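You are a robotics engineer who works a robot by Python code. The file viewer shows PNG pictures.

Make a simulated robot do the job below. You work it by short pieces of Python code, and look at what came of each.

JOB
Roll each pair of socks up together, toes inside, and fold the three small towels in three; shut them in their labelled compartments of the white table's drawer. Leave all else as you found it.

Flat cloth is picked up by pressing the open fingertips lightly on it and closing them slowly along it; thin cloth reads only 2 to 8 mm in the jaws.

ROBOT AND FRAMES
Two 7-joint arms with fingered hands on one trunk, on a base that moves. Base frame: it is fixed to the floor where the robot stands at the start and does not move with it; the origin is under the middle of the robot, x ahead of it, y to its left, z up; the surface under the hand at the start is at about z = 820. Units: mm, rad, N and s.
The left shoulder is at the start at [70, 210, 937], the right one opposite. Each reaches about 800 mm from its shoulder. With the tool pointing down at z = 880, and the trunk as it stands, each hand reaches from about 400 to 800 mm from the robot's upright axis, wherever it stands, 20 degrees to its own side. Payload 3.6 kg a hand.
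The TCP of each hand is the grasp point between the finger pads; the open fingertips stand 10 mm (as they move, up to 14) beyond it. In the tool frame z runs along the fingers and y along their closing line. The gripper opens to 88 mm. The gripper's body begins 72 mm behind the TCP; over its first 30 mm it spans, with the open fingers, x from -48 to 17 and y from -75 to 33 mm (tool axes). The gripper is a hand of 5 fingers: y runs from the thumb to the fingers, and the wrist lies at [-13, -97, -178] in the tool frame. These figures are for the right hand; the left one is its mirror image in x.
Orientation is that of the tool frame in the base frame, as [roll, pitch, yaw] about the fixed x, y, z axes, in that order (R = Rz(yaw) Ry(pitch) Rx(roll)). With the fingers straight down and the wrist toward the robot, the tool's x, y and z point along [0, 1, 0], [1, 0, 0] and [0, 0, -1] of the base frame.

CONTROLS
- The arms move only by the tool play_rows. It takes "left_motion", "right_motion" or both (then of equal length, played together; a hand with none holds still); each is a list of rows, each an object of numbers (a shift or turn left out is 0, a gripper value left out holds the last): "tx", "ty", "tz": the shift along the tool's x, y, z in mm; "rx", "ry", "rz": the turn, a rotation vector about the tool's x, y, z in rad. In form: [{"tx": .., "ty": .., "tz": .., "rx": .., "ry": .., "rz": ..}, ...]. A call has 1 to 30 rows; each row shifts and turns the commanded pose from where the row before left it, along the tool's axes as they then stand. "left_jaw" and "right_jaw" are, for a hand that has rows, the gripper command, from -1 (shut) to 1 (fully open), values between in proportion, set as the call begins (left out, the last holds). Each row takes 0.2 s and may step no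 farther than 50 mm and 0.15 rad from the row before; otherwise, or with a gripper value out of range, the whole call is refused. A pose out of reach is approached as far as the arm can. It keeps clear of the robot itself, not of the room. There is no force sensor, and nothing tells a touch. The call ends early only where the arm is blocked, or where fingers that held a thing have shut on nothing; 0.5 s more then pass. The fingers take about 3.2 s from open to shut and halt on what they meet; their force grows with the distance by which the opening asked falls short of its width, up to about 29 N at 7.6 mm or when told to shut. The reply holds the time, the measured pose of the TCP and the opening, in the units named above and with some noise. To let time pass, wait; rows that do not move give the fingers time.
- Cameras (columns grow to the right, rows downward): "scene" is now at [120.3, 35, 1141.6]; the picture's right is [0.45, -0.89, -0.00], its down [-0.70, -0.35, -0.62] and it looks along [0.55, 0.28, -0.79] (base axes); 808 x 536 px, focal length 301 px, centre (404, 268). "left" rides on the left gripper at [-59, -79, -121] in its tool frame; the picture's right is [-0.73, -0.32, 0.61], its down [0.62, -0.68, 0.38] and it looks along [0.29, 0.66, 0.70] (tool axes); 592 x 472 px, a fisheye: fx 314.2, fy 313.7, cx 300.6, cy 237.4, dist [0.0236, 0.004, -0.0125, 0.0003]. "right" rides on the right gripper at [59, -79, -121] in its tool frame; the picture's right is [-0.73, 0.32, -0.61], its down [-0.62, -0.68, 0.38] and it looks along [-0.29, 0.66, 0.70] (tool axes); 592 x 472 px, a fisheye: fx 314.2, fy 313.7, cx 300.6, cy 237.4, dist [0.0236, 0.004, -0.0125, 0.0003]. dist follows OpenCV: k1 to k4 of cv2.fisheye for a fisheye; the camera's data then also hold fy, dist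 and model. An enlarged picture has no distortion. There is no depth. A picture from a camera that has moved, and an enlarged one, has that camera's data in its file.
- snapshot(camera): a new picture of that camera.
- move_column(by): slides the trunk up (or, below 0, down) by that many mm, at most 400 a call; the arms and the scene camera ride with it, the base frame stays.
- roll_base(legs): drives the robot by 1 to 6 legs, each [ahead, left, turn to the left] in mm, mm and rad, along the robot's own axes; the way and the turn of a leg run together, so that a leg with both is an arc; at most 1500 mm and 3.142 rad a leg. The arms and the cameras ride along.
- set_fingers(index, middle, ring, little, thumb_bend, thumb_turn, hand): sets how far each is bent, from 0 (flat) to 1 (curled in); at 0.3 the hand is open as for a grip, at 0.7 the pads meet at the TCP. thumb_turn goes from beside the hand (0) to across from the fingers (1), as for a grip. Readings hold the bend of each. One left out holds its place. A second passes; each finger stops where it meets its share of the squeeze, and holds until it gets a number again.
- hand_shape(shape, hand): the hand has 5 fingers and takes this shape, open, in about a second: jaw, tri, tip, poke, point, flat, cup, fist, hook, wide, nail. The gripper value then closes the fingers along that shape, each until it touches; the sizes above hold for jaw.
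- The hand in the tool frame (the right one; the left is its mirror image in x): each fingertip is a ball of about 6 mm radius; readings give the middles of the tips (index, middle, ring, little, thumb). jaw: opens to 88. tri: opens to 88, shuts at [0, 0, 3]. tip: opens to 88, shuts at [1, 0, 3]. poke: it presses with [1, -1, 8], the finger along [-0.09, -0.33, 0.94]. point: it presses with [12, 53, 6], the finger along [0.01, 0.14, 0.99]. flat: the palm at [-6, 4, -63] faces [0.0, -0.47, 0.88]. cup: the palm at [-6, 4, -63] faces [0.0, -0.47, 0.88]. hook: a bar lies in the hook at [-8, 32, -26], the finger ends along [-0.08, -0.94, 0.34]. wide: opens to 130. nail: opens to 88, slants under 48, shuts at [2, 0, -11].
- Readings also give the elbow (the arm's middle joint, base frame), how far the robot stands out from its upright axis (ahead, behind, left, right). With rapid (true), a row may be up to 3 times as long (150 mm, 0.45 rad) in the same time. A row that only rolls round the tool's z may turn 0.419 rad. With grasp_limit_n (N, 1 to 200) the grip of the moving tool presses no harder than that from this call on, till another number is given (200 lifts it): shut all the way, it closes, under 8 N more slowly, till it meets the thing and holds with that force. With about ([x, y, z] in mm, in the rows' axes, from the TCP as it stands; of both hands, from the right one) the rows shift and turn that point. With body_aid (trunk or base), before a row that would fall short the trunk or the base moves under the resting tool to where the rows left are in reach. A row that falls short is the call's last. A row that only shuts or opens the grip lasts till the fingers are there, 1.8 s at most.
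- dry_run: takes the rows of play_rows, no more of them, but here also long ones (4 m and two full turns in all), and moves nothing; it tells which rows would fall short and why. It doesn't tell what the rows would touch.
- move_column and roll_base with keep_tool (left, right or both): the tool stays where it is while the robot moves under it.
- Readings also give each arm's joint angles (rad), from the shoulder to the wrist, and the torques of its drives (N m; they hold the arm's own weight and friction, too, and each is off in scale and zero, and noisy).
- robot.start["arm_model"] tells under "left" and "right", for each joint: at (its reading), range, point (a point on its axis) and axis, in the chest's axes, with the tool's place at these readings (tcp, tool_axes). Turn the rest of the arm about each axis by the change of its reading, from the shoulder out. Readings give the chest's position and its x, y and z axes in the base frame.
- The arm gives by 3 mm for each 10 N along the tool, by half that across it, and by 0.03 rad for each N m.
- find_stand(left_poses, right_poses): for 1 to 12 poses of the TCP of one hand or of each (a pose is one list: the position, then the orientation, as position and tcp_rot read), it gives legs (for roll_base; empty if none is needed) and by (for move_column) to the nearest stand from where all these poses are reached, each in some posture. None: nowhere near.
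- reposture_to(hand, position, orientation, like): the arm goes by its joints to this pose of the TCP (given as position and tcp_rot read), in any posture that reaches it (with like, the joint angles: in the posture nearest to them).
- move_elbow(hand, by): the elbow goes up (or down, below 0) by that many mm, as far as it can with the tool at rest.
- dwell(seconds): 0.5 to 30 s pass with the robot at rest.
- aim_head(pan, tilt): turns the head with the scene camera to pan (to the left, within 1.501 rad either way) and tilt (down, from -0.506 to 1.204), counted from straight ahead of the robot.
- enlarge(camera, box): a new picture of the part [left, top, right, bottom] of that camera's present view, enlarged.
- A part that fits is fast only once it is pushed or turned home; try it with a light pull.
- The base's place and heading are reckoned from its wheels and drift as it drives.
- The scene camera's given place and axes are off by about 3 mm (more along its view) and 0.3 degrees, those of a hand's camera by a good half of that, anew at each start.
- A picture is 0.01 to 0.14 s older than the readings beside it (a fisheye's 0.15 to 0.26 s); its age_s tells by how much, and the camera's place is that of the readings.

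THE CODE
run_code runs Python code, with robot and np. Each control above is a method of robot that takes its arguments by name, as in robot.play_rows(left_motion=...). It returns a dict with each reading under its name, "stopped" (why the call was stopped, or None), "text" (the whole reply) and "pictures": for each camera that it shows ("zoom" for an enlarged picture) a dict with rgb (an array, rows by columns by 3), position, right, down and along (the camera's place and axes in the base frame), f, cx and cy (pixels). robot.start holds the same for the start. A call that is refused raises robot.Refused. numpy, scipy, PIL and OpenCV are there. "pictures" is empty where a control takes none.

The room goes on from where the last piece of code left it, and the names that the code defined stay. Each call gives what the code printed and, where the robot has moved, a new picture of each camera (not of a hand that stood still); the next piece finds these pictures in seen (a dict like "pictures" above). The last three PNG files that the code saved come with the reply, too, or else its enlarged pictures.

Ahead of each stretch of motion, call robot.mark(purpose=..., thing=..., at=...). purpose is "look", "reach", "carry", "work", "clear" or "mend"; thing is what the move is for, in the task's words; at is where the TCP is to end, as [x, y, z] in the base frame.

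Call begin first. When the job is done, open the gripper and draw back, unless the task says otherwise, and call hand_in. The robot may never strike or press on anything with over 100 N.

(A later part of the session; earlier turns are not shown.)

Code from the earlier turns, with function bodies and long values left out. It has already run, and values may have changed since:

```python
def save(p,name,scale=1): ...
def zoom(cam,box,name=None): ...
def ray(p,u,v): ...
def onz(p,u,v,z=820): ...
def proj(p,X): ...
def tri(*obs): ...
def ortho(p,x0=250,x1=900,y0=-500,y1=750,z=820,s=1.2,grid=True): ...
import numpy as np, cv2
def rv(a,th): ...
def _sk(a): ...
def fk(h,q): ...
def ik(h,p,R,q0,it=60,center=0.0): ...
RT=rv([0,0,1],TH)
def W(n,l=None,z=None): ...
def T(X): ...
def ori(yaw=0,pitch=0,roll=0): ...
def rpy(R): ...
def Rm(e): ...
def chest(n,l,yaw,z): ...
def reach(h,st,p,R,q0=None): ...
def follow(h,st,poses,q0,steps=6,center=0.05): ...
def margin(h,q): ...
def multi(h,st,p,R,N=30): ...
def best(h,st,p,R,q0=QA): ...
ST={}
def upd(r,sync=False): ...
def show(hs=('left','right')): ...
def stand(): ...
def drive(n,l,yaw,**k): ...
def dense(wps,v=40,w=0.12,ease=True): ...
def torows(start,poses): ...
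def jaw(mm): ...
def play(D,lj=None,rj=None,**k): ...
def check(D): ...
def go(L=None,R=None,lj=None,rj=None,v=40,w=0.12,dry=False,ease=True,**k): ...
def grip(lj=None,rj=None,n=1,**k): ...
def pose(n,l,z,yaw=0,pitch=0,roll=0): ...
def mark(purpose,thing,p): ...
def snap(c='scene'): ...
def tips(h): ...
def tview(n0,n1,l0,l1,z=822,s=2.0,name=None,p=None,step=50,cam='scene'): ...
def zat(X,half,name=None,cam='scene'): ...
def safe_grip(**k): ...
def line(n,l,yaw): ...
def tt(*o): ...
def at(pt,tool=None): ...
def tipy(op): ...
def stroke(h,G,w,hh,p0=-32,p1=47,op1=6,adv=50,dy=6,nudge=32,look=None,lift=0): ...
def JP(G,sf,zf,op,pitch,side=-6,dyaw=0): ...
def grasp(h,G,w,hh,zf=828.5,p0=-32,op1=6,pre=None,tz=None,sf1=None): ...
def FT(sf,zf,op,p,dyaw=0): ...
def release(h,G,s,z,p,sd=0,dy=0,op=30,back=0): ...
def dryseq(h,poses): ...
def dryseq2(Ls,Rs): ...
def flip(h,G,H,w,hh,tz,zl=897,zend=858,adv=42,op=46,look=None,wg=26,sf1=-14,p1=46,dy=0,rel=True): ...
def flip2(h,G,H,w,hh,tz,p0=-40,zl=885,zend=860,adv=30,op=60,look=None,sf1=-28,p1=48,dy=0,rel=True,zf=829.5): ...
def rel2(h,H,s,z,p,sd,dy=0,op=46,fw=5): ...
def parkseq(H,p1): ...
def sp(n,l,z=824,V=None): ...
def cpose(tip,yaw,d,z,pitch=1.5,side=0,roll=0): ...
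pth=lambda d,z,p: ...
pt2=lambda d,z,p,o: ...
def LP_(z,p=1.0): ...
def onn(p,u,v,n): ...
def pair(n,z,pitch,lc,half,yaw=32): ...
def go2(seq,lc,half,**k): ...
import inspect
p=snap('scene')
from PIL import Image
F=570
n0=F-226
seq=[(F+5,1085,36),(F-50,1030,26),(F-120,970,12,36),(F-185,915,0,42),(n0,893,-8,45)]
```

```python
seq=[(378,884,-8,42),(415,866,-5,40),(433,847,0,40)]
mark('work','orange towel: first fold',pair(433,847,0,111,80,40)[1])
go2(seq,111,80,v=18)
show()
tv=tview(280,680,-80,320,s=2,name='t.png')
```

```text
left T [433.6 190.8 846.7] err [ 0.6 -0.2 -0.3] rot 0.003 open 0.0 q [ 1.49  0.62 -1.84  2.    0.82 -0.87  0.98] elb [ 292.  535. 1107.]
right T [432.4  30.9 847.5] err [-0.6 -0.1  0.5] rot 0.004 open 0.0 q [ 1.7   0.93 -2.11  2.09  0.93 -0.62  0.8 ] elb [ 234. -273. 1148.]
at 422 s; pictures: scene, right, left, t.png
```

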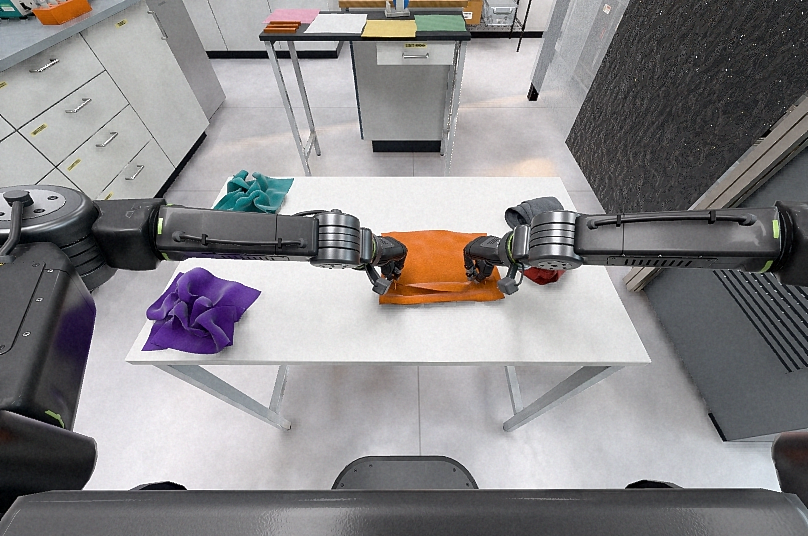

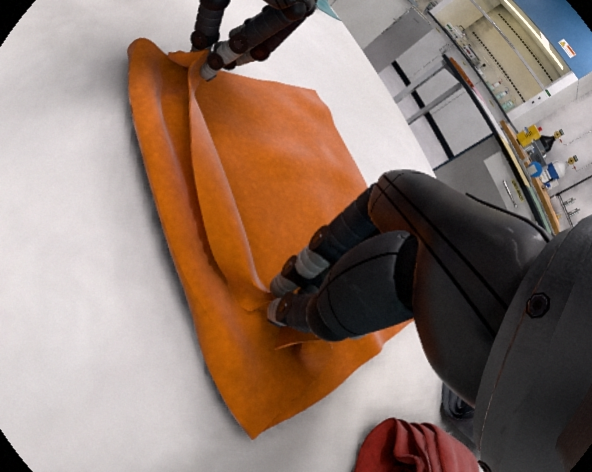

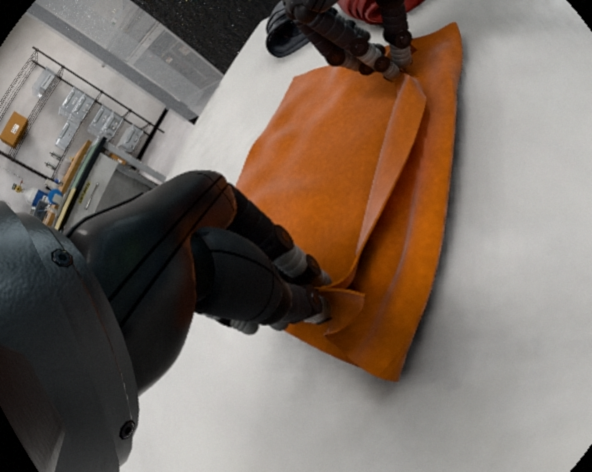

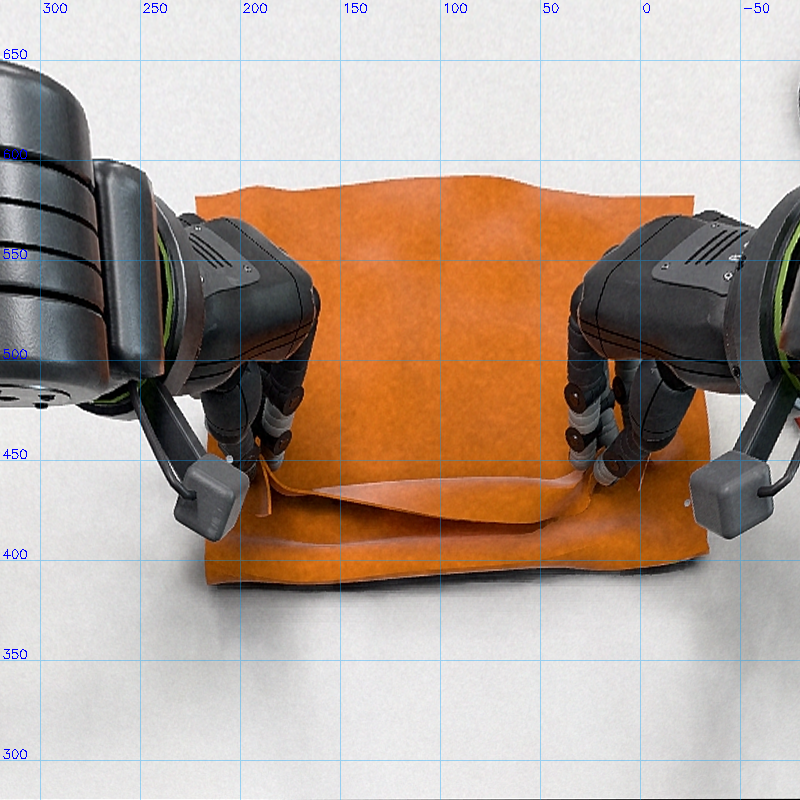

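```python
mark('work','orange towel: first fold',pair(453,845,-3,111,80,40)[1])
go2([(453,845,-3,40)],111,80,v=12)
mark('clear','orange towel',pair(500,905,0,105,90,38)[1])
safe_grip(lj=22,rj=22,n=3)
go2([(465,875,-3,40),(500,905,0,38)],108,84,v=18,lj=42,rj=42)
show()
tv=tview(280,680,-80,320,s=2,name='t.png')
```

```text
left T [500.7 191.7 905.3] err [ 0.7 -0.3  0.3] rot 0.003 open 40.9 q [ 1.62  0.57 -1.8   1.79  1.13 -0.84  0.76] elb [ 303.  519. 1143.]
right T [499.9  23.8 905.6] err [-0.1 -0.2  0.6] rot 0.007 open 41.6 q [ 1.86  0.84 -2.12  1.87  1.35 -0.61  0.52] elb [ 250. -253. 1187.]
at 427 s; pictures: scene, right, left, t.png
```

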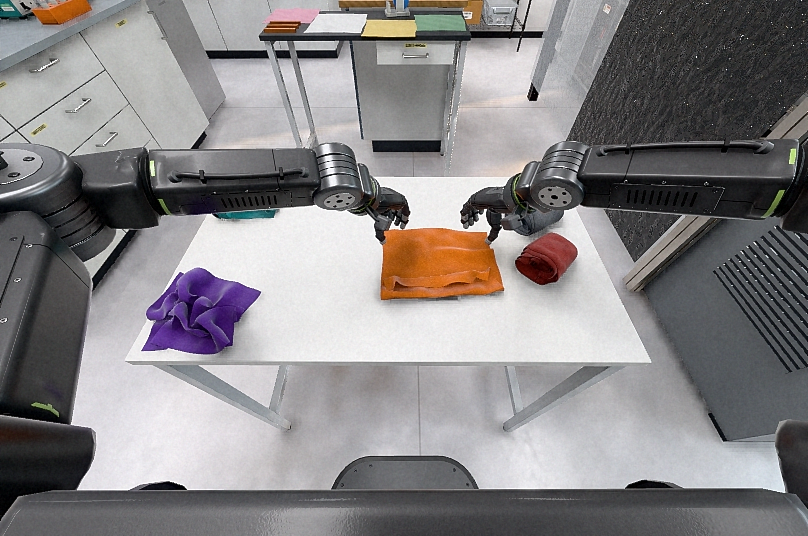

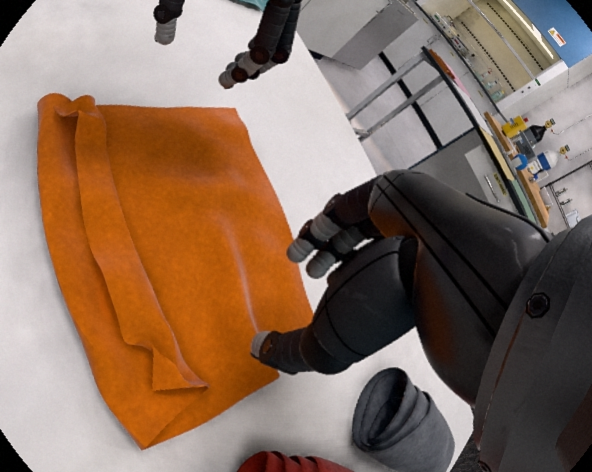

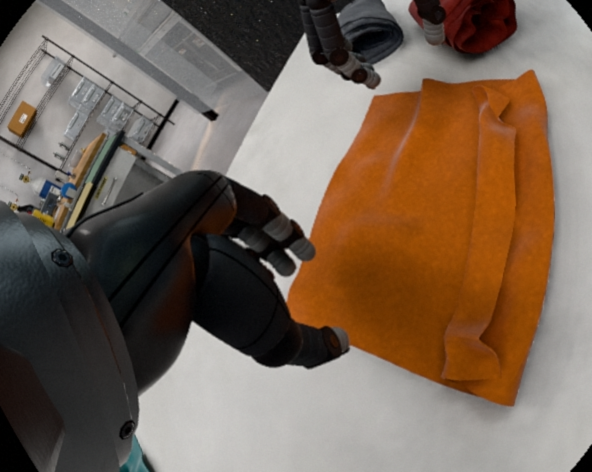

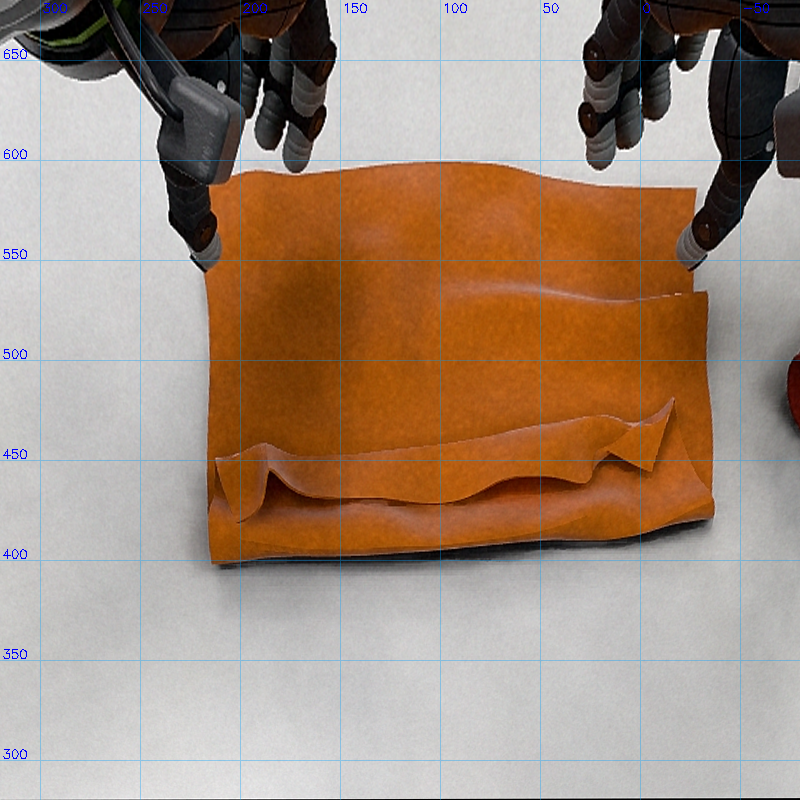

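```python
z1=zat((470,95,830),110,'a.png')
z2=zoom('right',[0,60,340,460],'b.png')
z3=zoom('left',[270,50,590,430],'c.png')
```

```text
at 427 s; pictures: a.png, b.png, c.png
```

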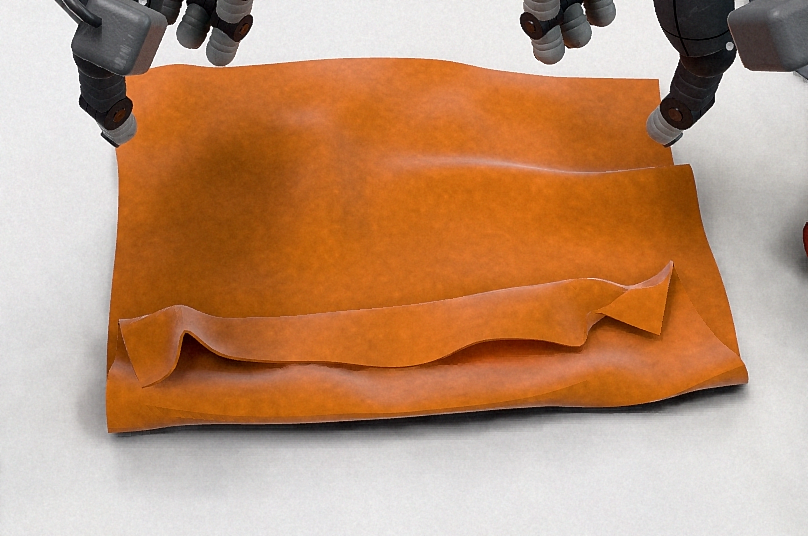

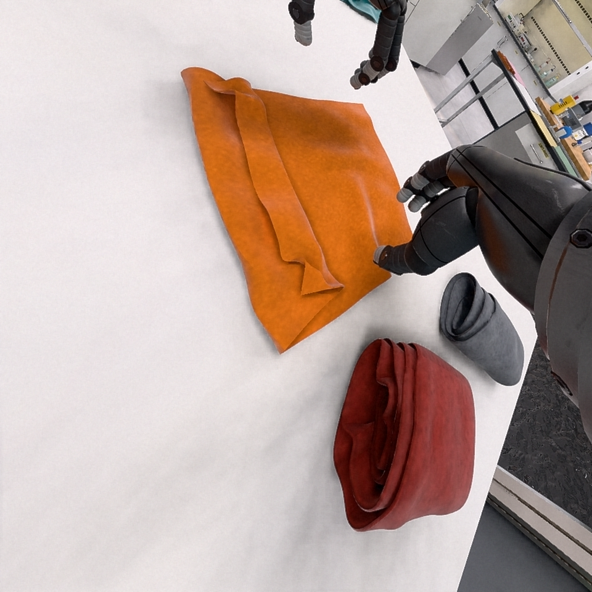

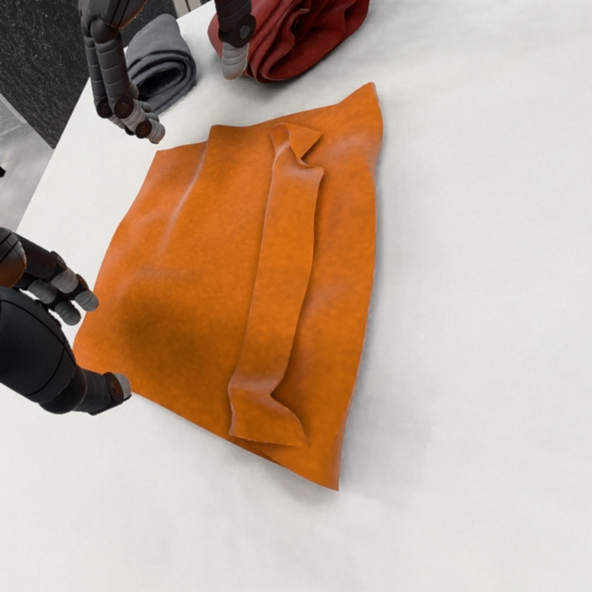

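```python
P={'hemL':((144,387),(207,87),(305,445)),'hemR':((661,335),(302,294),(322,131)),'kinkR':((583,346),(284,261),(324,170)),'ridgeL':((186,333),(237,94),(272,397)),'foldR':((672,262),(343,287),(276,125)),'foldL':((120,321),(243,80),(230,435)),'creaseR':((747,380),(281,353),(375,84)),'creaseL':((108,432),(182,72),(338,490))}
for k,(a,b,c) in P.items():
    print(k,tt((z1,*a),(z2,*b),(z3,*c)))
print('buckle',tt((z1,690,165),(z3,212,126)))
print('FR',tt((z1,658,79),(z3,157,151)))
print(tips('right').round(1)); print(tips('left').round(1)); print(stand())
```

```text
hemL (array([410.6, 199.8, 836.2]), [0.9, 1.2, 2.0])
hemR (array([438.5,  -0.9, 832.7]), [2.5, 2.6, 3.1])
kinkR (array([432.7,  30.4, 831.6]), [2.0, 2.0, 2.1])
ridgeL (array([427.2, 184. , 849.5]), [1.4, 0.9, 1.1])
foldR (array([468.5,  -9.9, 838.7]), [1.1, 1.3, 1.3])
foldL (array([438.8, 210.4, 841.3]), [1.8, 2.7, 4.1])
creaseR (array([416.6, -30.6, 833.9]), [2.2, 2.6, 3.3])
creaseL (array([395.7, 213.5, 832. ]), [3.1, 2.6, 2.9])
buckle (array([523.4, -28.8, 835.3]), [0.7, 0.7])
FR (array([587.3, -28.7, 820.9]), [0.5, 0.5])
[[518.1  44.6 902.4]
 [527.8  32.5 902.3]
 [535.3  22.1 905.7]
 [545.1  13.  915.5]
 [477.7   6.7 903.1]]
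[[519.3 171.1 901.1]
 [528.7 183.7 902.6]
 [535.5 193.1 905.3]
 [545.5 202.2 915.2]
 [479.2 208.7 902.8]]
(np.float64(-42.23433826771333), np.float64(167.5750299748992), np.float64(0.06875493541569758), 1136.8)
at 427 s; pictures: none, as the robot has not moved
```

```python
def tp(h,X,yaw,pitch,roll=0,i=4,off=None):
    R=ori(yaw,pitch,roll); o=np.array(ST[h+'_fingertips'][i]) if off is None else np.array(off)
    return (W(X)-R@o,R)
print(ST['left_fingertips'],ST['right_fingertips'])
def hemflip(yaw,pitch):
    Ls=[tp('left',X,-yaw,pitch) for X in [(420,187,875),(411,186,848),(415,185,837),(431,184,838),(449,184,850),(478,184,850),(500,186,862)]]
    Rs=[tp('right',X,yaw,pitch) for X in [(432,14,875),(425,15,848),(430,16,835),(447,17,836),(466,16,848),(495,14,848),(515,12,862)]]
    return Ls,Rs
for yaw,pitch in((20,20),(25,20),(25,25),(30,20)):
    Ls,Rs=hemflip(yaw,pitch); print(yaw,pitch); go(L=Ls,R=Rs,v=[30,20,10,8,10,12,15],dry=True)
```

```text
[[-4.8, 27.3, 4.3], [10.9, 27.0, 2.7], [22.5, 26.5, 0.0], [35.8, 28.8, -9.9], [0.2, -27.5, 2.5]] [[5.3, 27.1, 3.1], [-10.2, 27.4, 3.2], [-23.0, 27.0, -0.3], [-36.2, 29.1, -10.1], [0.0, -28.0, 2.6]]
20 20
17 rows ok
25 20
16 rows ok
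25 25
17 rows ok
30 20
16 rows ok
at 427 s; pictures: scene
```

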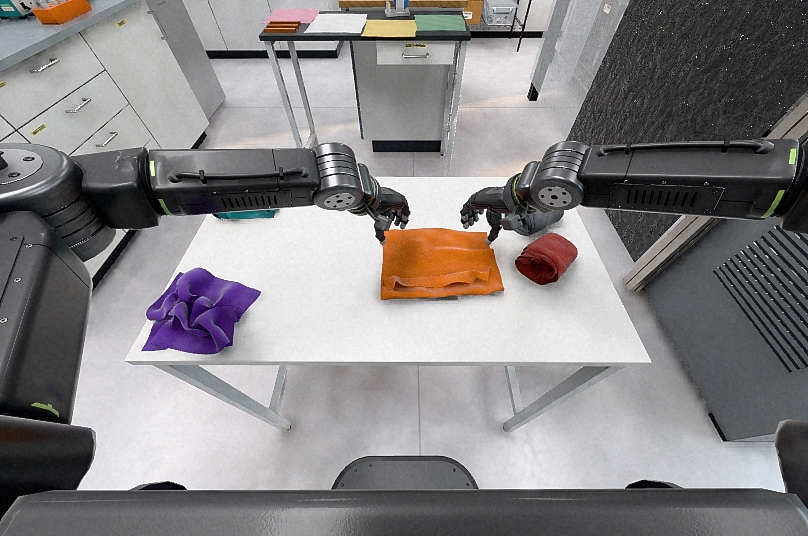

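```python
Ls,Rs=hemflip(20,20)
mark('mend','orange towel: turned-back hem',Rs[2])
go(L=Ls[:3],R=Rs[:3],v=[30,20,10])
print(tips('left')[4],tips('right')[4])
za=zat((440,100,830),95,'a.png')
zb=zoom('right',[130,200,360,400],'b.png'); zc=zoom('left',[240,200,470,400],'c.png')
```

```text
[415.36 184.47 836.76] [429.63  15.98 835.19]
at 429 s; pictures: scene, right, left, a.png, b.png, c.png
```

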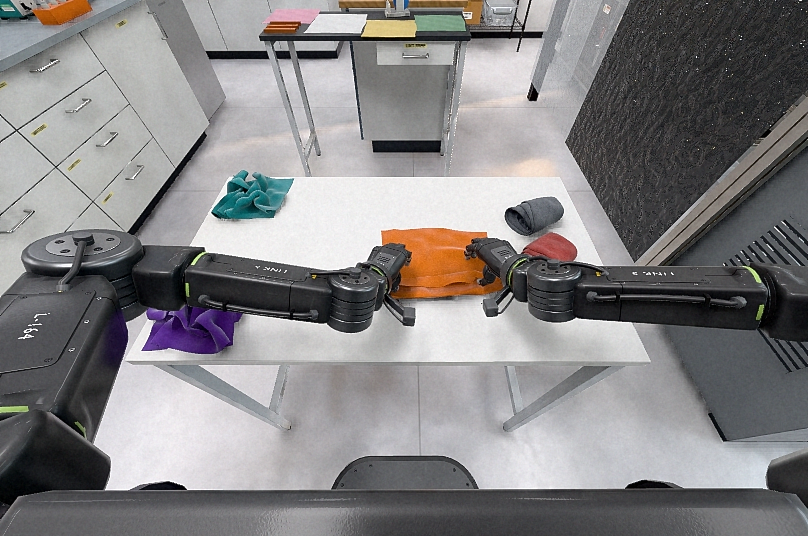

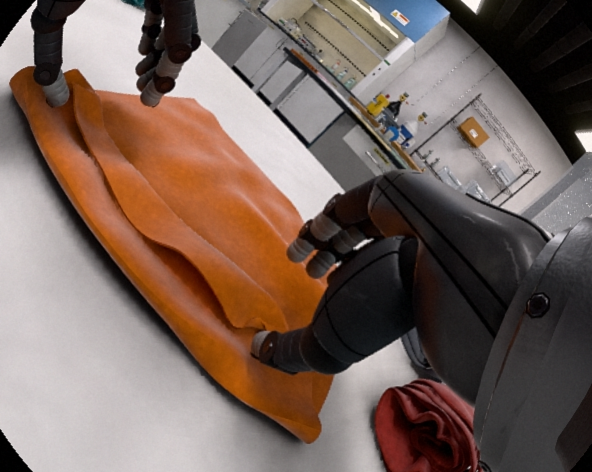

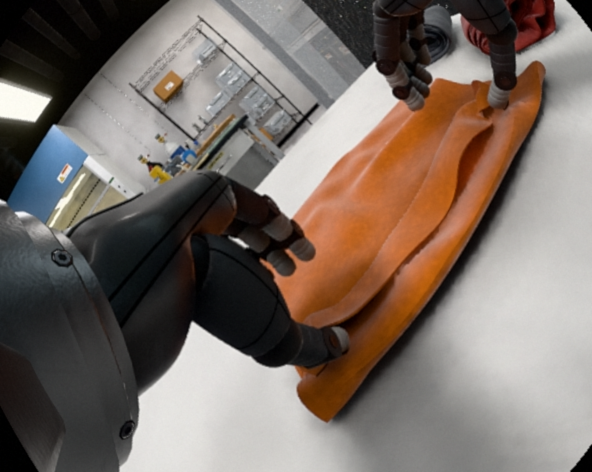

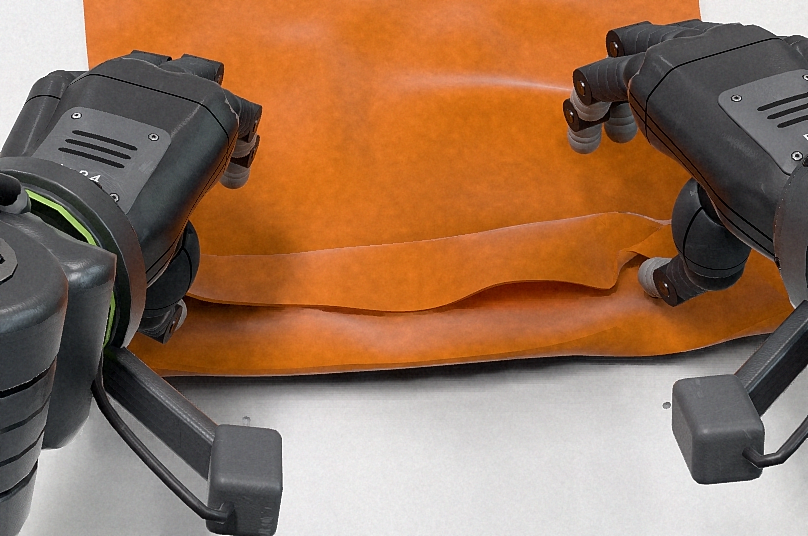

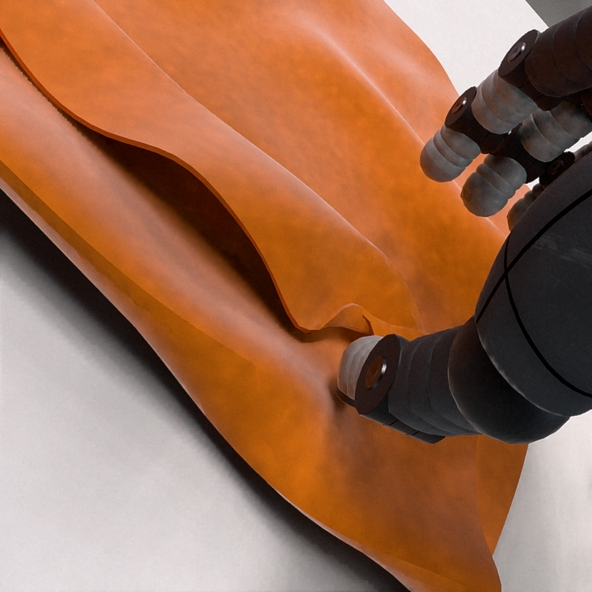

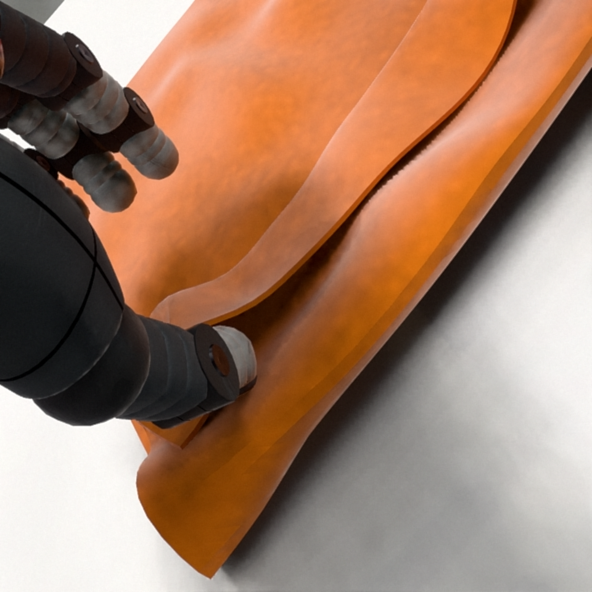

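```python
Ls,Rs=hemflip(20,20)
mark('mend','orange towel: turned-back hem',Rs[5])
go(L=Ls[3:6],R=Rs[3:6],v=[8,10,12])
za=zat((460,100,830),105,'a.png')
```

```text
at 431 s; pictures: scene, right, left, a.png
```

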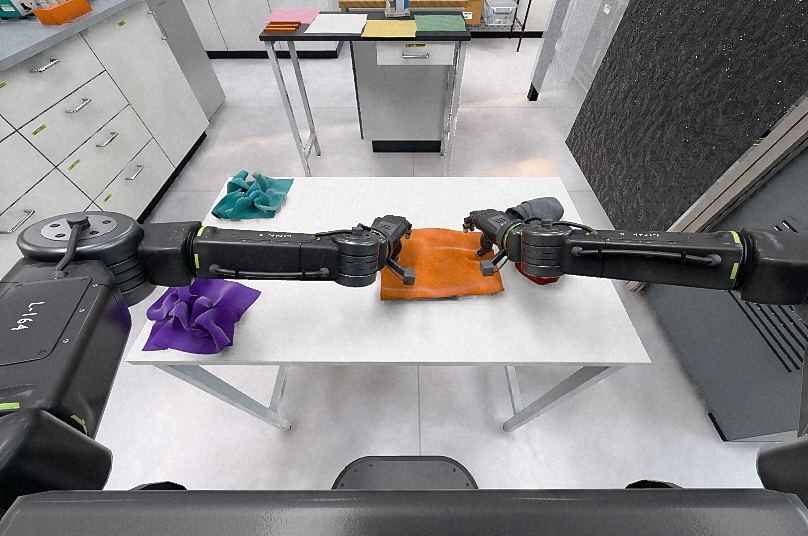

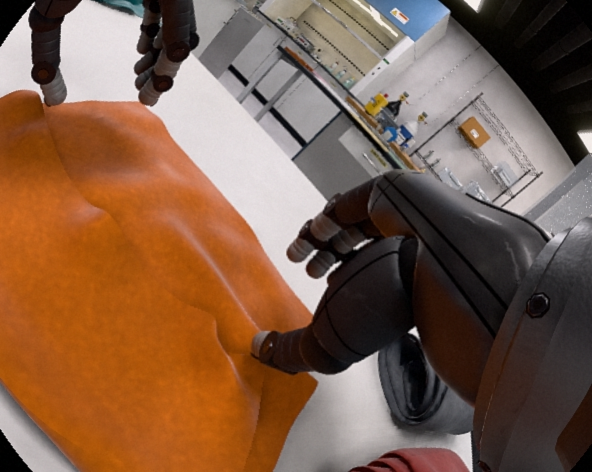

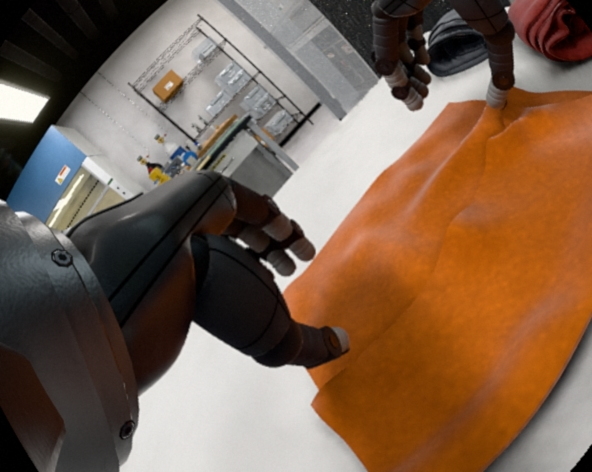

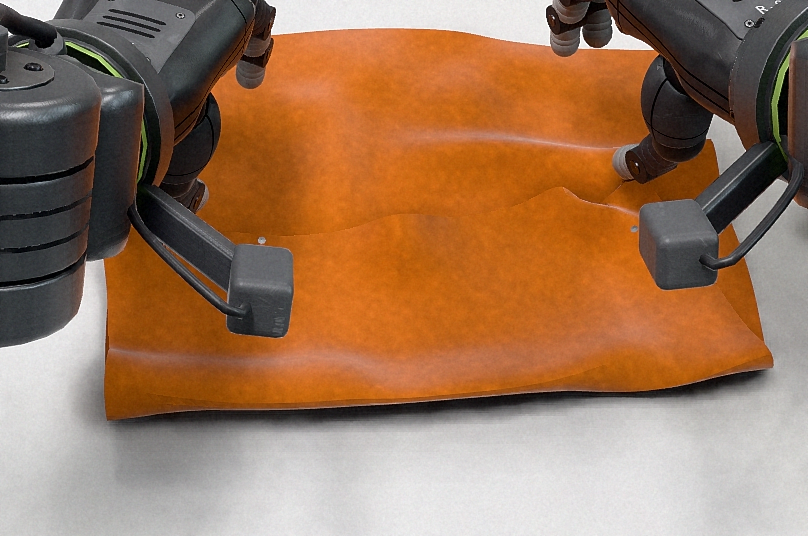

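```python
def lp(n,l,z,yaw,lean,pitch=1):
    return (W(n,l,z), RT@rv([0,1,0],-np.radians(lean))@RT.T@ori(yaw,pitch))
R_=lp(500,0,850,85,45)[1]; print(T(R_[:,2]).round(2),T(R_[:,1]).round(2))
def farfold(yaw,l1,dry=True):
    Ls=[lp(560,182,885,-yaw,3),lp(578,181,830,-yaw,3),lp(560,172,865,-yaw,12),lp(500,170,895,-yaw,l1*0.6),lp(440,168,875,-yaw,l1),lp(412,168,850,-yaw,l1)]
    Rs=[lp(560,12,885,yaw,3),lp(574,12,830,yaw,3),lp(562,22,865,yaw,12),lp(510,20,892,yaw,l1*0.6),lp(458,18,875,yaw,l1),lp(432,18,850,yaw,l1)]
    return Ls,Rs
for yaw in (85,75,65):
    for l1 in (50,35):
        Ls,Rs=farfold(yaw,l1); print(yaw,l1); go(L=Ls,R=Rs,v=25,dry=True)
```

```text
[ 0.71  0.02 -0.71] [0.05 1.   0.07]
85 50
22 rows ok
85 35
22 rows ok
75 50
21 rows ok
75 35
20 rows ok
65 50
19 rows ok
65 35
19 rows ok
at 431 s; pictures: scene
```

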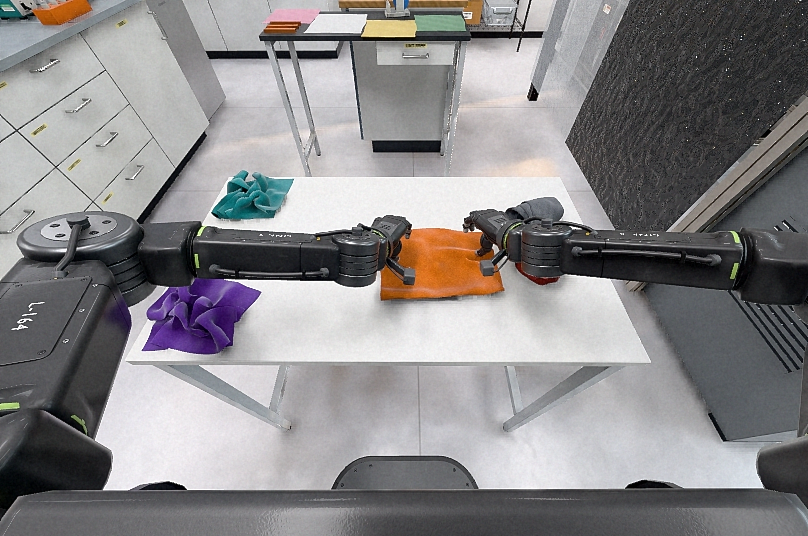

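```python
Lh=lp(575,181,858,-85,3); Rh=lp(573,12,858,85,3)
mark('reach','orange towel: far corners',Rh)
go(L=[lp(540,178,885,-50,5),Lh],R=[lp(545,18,885,50,5),Rh],v=30)
show(); print(tips('left').round(1)); print(tips('right').round(1))
za=zat((540,100,825),110,'a.png')
zb=zoom('right',[130,200,400,420],'b.png'); zc=zoom('left',[200,200,470,420],'c.png')
```

```text
left T [575.1 180.3 858.3] err [ 0.1 -0.7  0.3] rot 0.004 open 40.9 q [ 1.43  0.3  -1.67  0.99  2.08 -0.92 -1.04] elb [ 327.  442. 1092.]
right T [572.4  11.2 858.1] err [-0.6 -0.8  0.1] rot 0.003 open 41.8 q [ 1.31  0.6  -1.42  1.07  1.97 -1.12 -1.21] elb [ 291. -193. 1071.]
[[572.9 152.6 854.4]
 [588.4 154.4 856.8]
 [599.8 156.  860.1]
 [613.  154.1 871.2]
 [573.  207.7 855.1]]
[[569.7  38.7 855.3]
 [585.1  37.7 856. ]
 [597.6  36.1 860.1]
 [610.4  36.8 870.6]
 [570.  -16.6 854.9]]
at 434 s; pictures: scene, right, left, a.png, b.png, c.png
```

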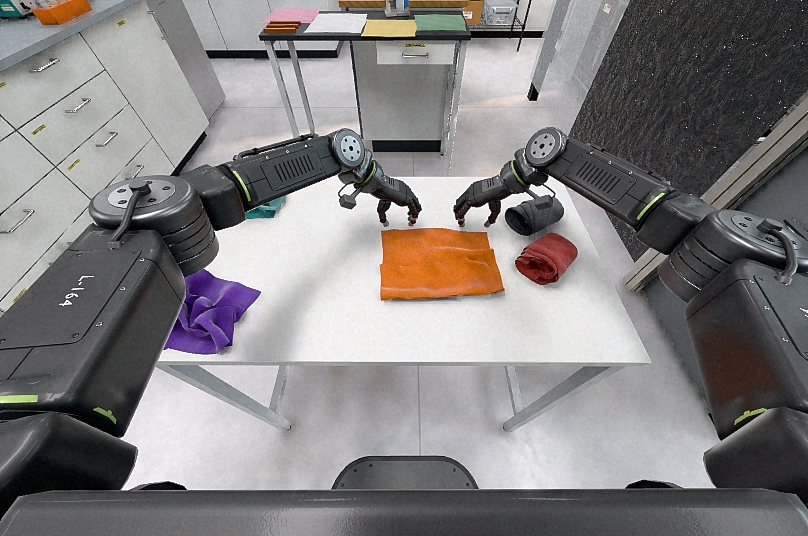

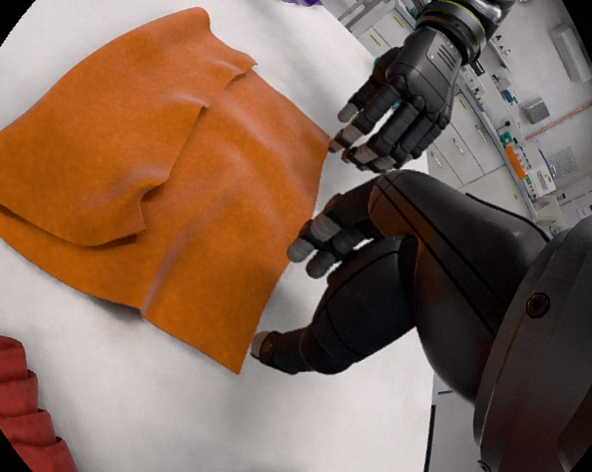

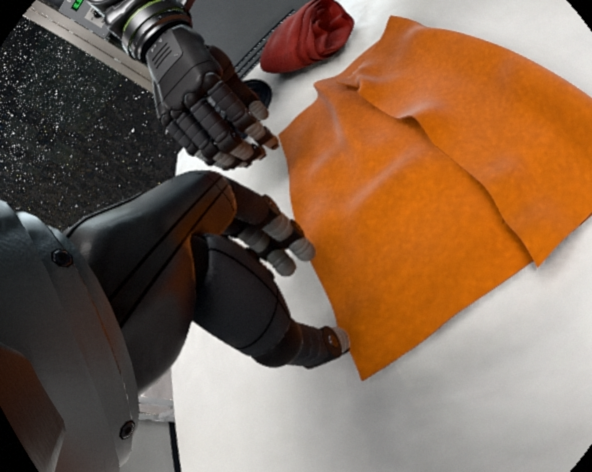

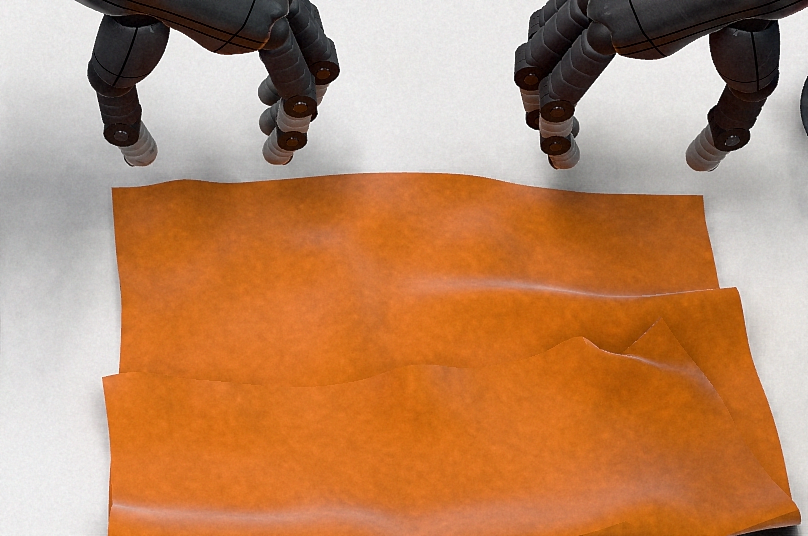

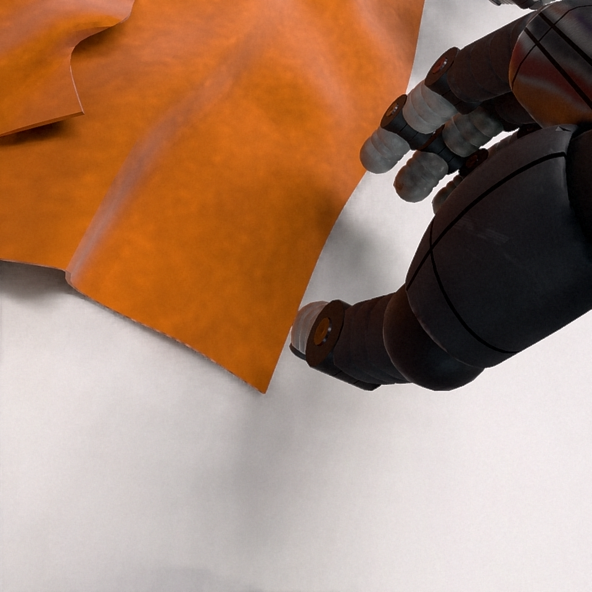

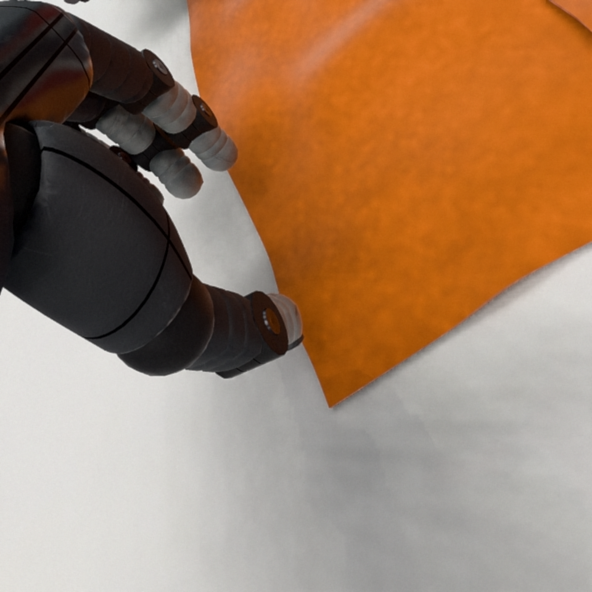

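```python
print('FR',tt((za,702,196),(zb,265,393)),T(onz(zb,265,393,822)))
print('FL',tt((za,112,188),(zc,331,407)),T(onz(zc,331,407,822)))
tv=tview(340,640,-70,270,s=2.3,name='t.png',step=25)
```

```text
FR (array([577.5, -26. , 828.4]), [1.5, 1.5]) [579.36 -25.35 822.  ]
FL (array([581. , 222.3, 830. ]), [0.8, 0.8]) [584.61 221.14 822.  ]
at 434 s; pictures: t.png
```

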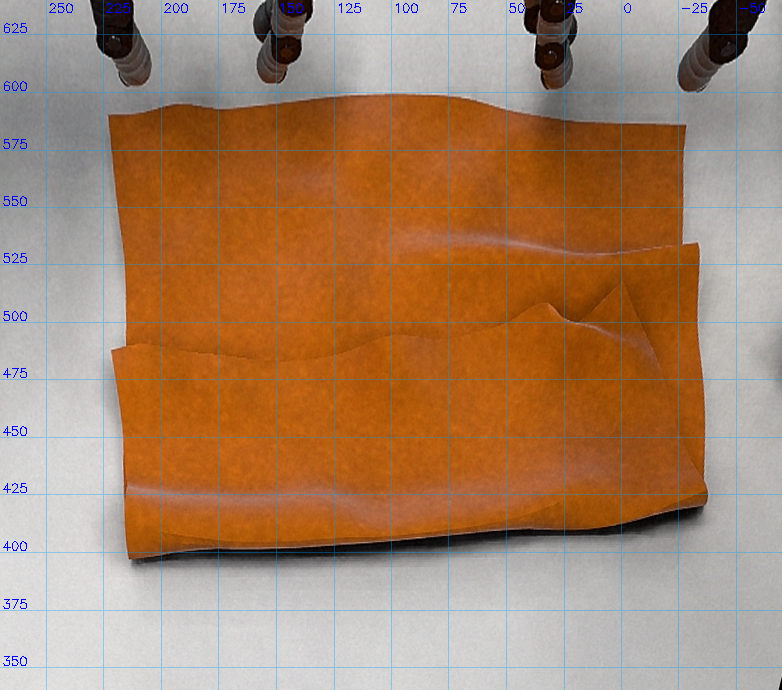

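```python
L1=lp(573,181,830,-85,2); R1=lp(568.5,15,830,85,2)
mark('reach','orange towel: far corners',R1)
go(L=L1,R=R1,v=10)
L2=lp(573,172,830,-85,2); R2=lp(568.5,24,830,85,2)
try: go(L=[L2,L2],R=[R2,R2],v=1.3,lj=0,rj=0,ease=False,grasp_limit_n=5)
except RuntimeError as e: print(e)
print(np.array(ST['left_fingertips']).round(1),np.array(ST['right_fingertips']).round(1))
show()
zb=zoom('right',[130,200,400,420],'b.png'); zc=zoom('left',[200,200,470,420],'c.png')
```

```text
[[-6.6  2.5  2.8]
 [ 9.   2.6  2.2]
 [24.1 -1.2  0.3]
 [35.7  0.  -9.5]
 [ 1.1 -8.6  2.9]] [[  5.5   3.2   3.2]
 [-10.5   1.4   5.4]
 [-22.8  -2.4   0.3]
 [-35.5   0.9  -9.7]
 [ -0.6 -10.2   3.9]]
left T [573.2 171.8 831.2] err [ 0.2 -0.2  1.2] rot 0.004 open 0.0 q [ 1.39  0.25 -1.69  0.9   2.1  -0.9  -1.09] elb [ 328.  426. 1078.]
right T [567.9  24.4 832.1] err [-0.6  0.4  2.1] rot 0.004 open 0.0 q [ 1.26  0.56 -1.41  1.03  1.96 -1.09 -1.22] elb [ 293. -181. 1058.]
at 438 s; pictures: scene, right, left, b.png, c.png
```

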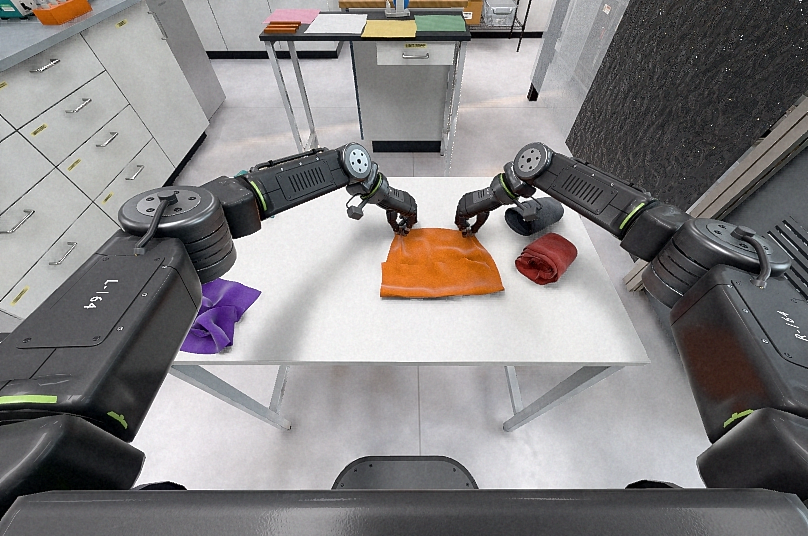

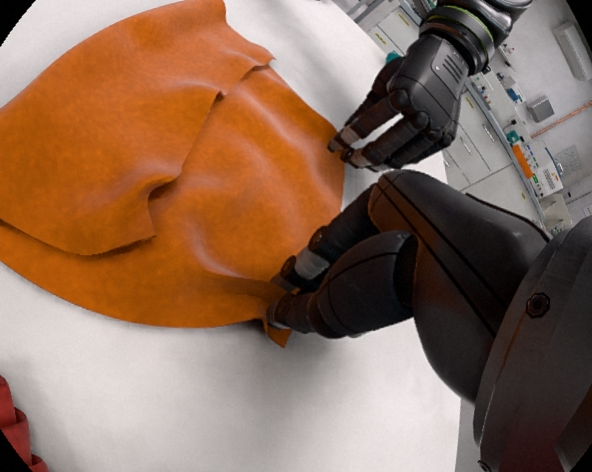

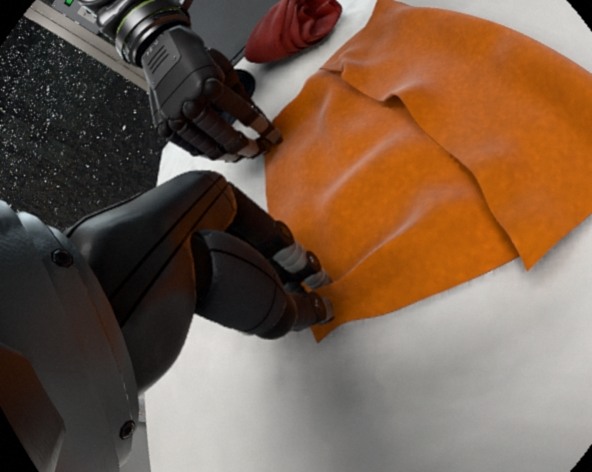

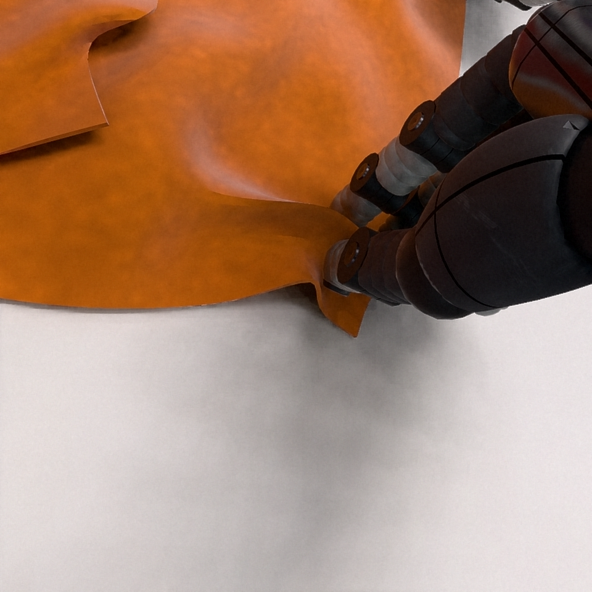

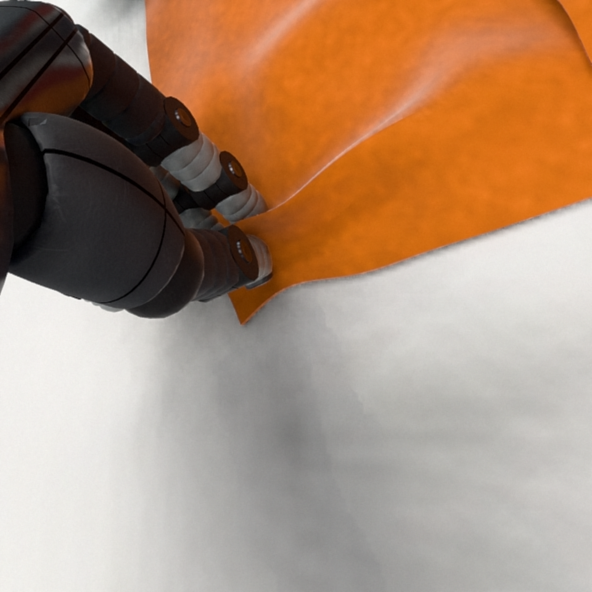

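```python
Ls=[lp(562,172,865,-85,10),lp(505,170,897,-85,28),lp(448,168,880,-85,45),lp(424,167,860,-85,50)]
Rs=[lp(560,24,865,85,10),lp(510,22,893,85,28),lp(460,20,878,85,45),lp(438,19,860,85,50)]
mark('work','orange towel: second fold',Rs[-1])
go(L=Ls,R=Rs,v=18)
show()
za=zat((460,100,835),105,'a.png')
tv=tview(340,640,-70,270,s=2.3,name='t.png',step=25)
```

```text
left T [424.1 166.7 860.2] err [ 0.1 -0.3  0.2] rot 0.003 open 0.0 q [ 1.24  0.69 -1.8   2.2   0.01 -0.82  0.33] elb [ 267.  551. 1046.]
right T [437.6  18.9 861.5] err [-0.4 -0.1  1.5] rot 0.005 open 0.0 q [ 0.82  1.18 -1.31  2.22  0.4  -0.41 -0.26] elb [ 140. -316. 1044.]
at 441 s; pictures: scene, right, left, a.png, t.png
```

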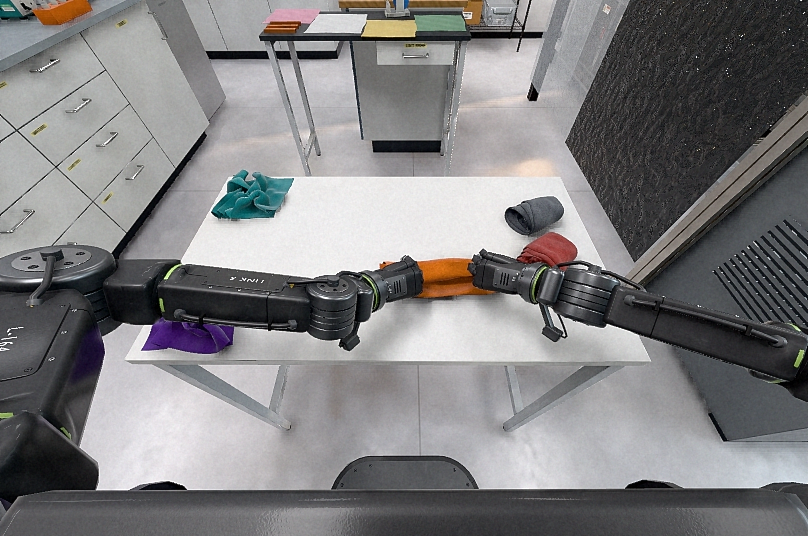

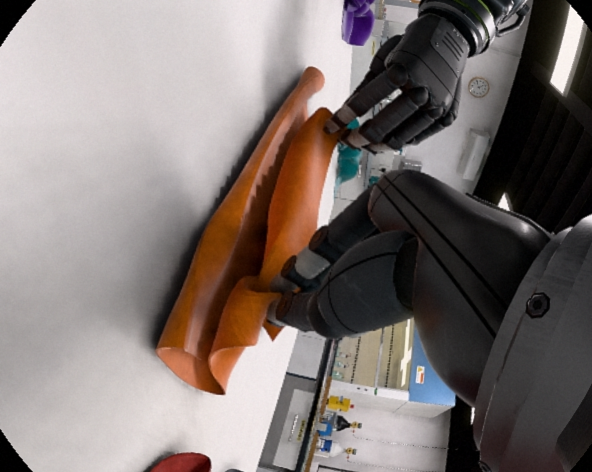

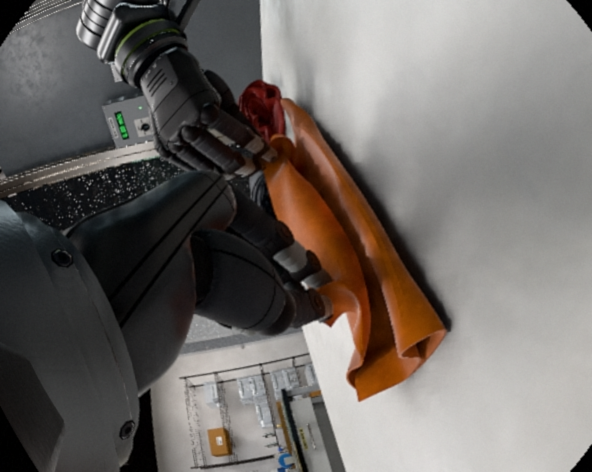

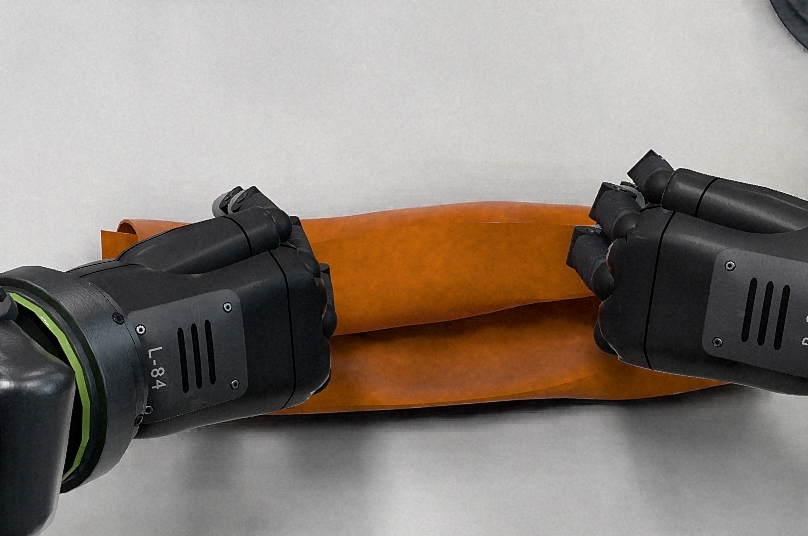

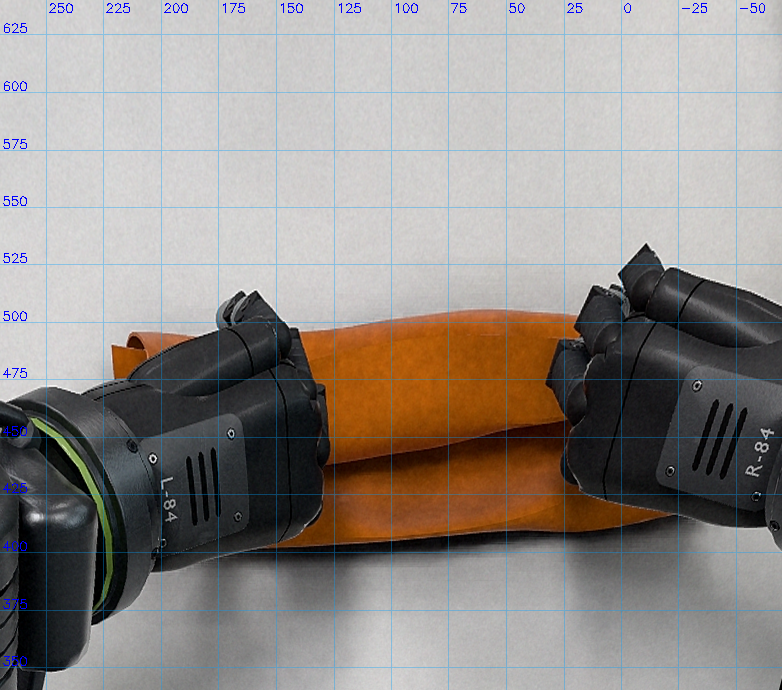

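```python
Ls=[lp(408,169,864,-85,56)]
Rs=[lp(420,16,864,85,56)]
mark('work','orange towel: second fold',Rs[-1])
go(L=Ls,R=Rs,v=10)
show()
za=zat((460,100,835),105,'a.png')
zb=zoom('right',[100,180,380,420],'b.png'); zc=zoom('left',[220,180,500,420],'c.png')
```

```text
left T [408.4 168.3 864. ] err [ 0.4 -0.7  0. ] rot 0.006 open 0.0 q [ 1.16  0.7  -1.8   2.26 -0.16 -0.9   0.33] elb [ 258.  556. 1030.]
right T [420.3  16.3 864.6] err [0.3 0.3 0.6] rot 0.004 open 0.0 q [ 0.6   1.21 -1.16  2.29  0.09 -0.39 -0.12] elb [ 115. -321. 1033.]
at 442 s; pictures: scene, right, left, a.png, b.png, c.png
```

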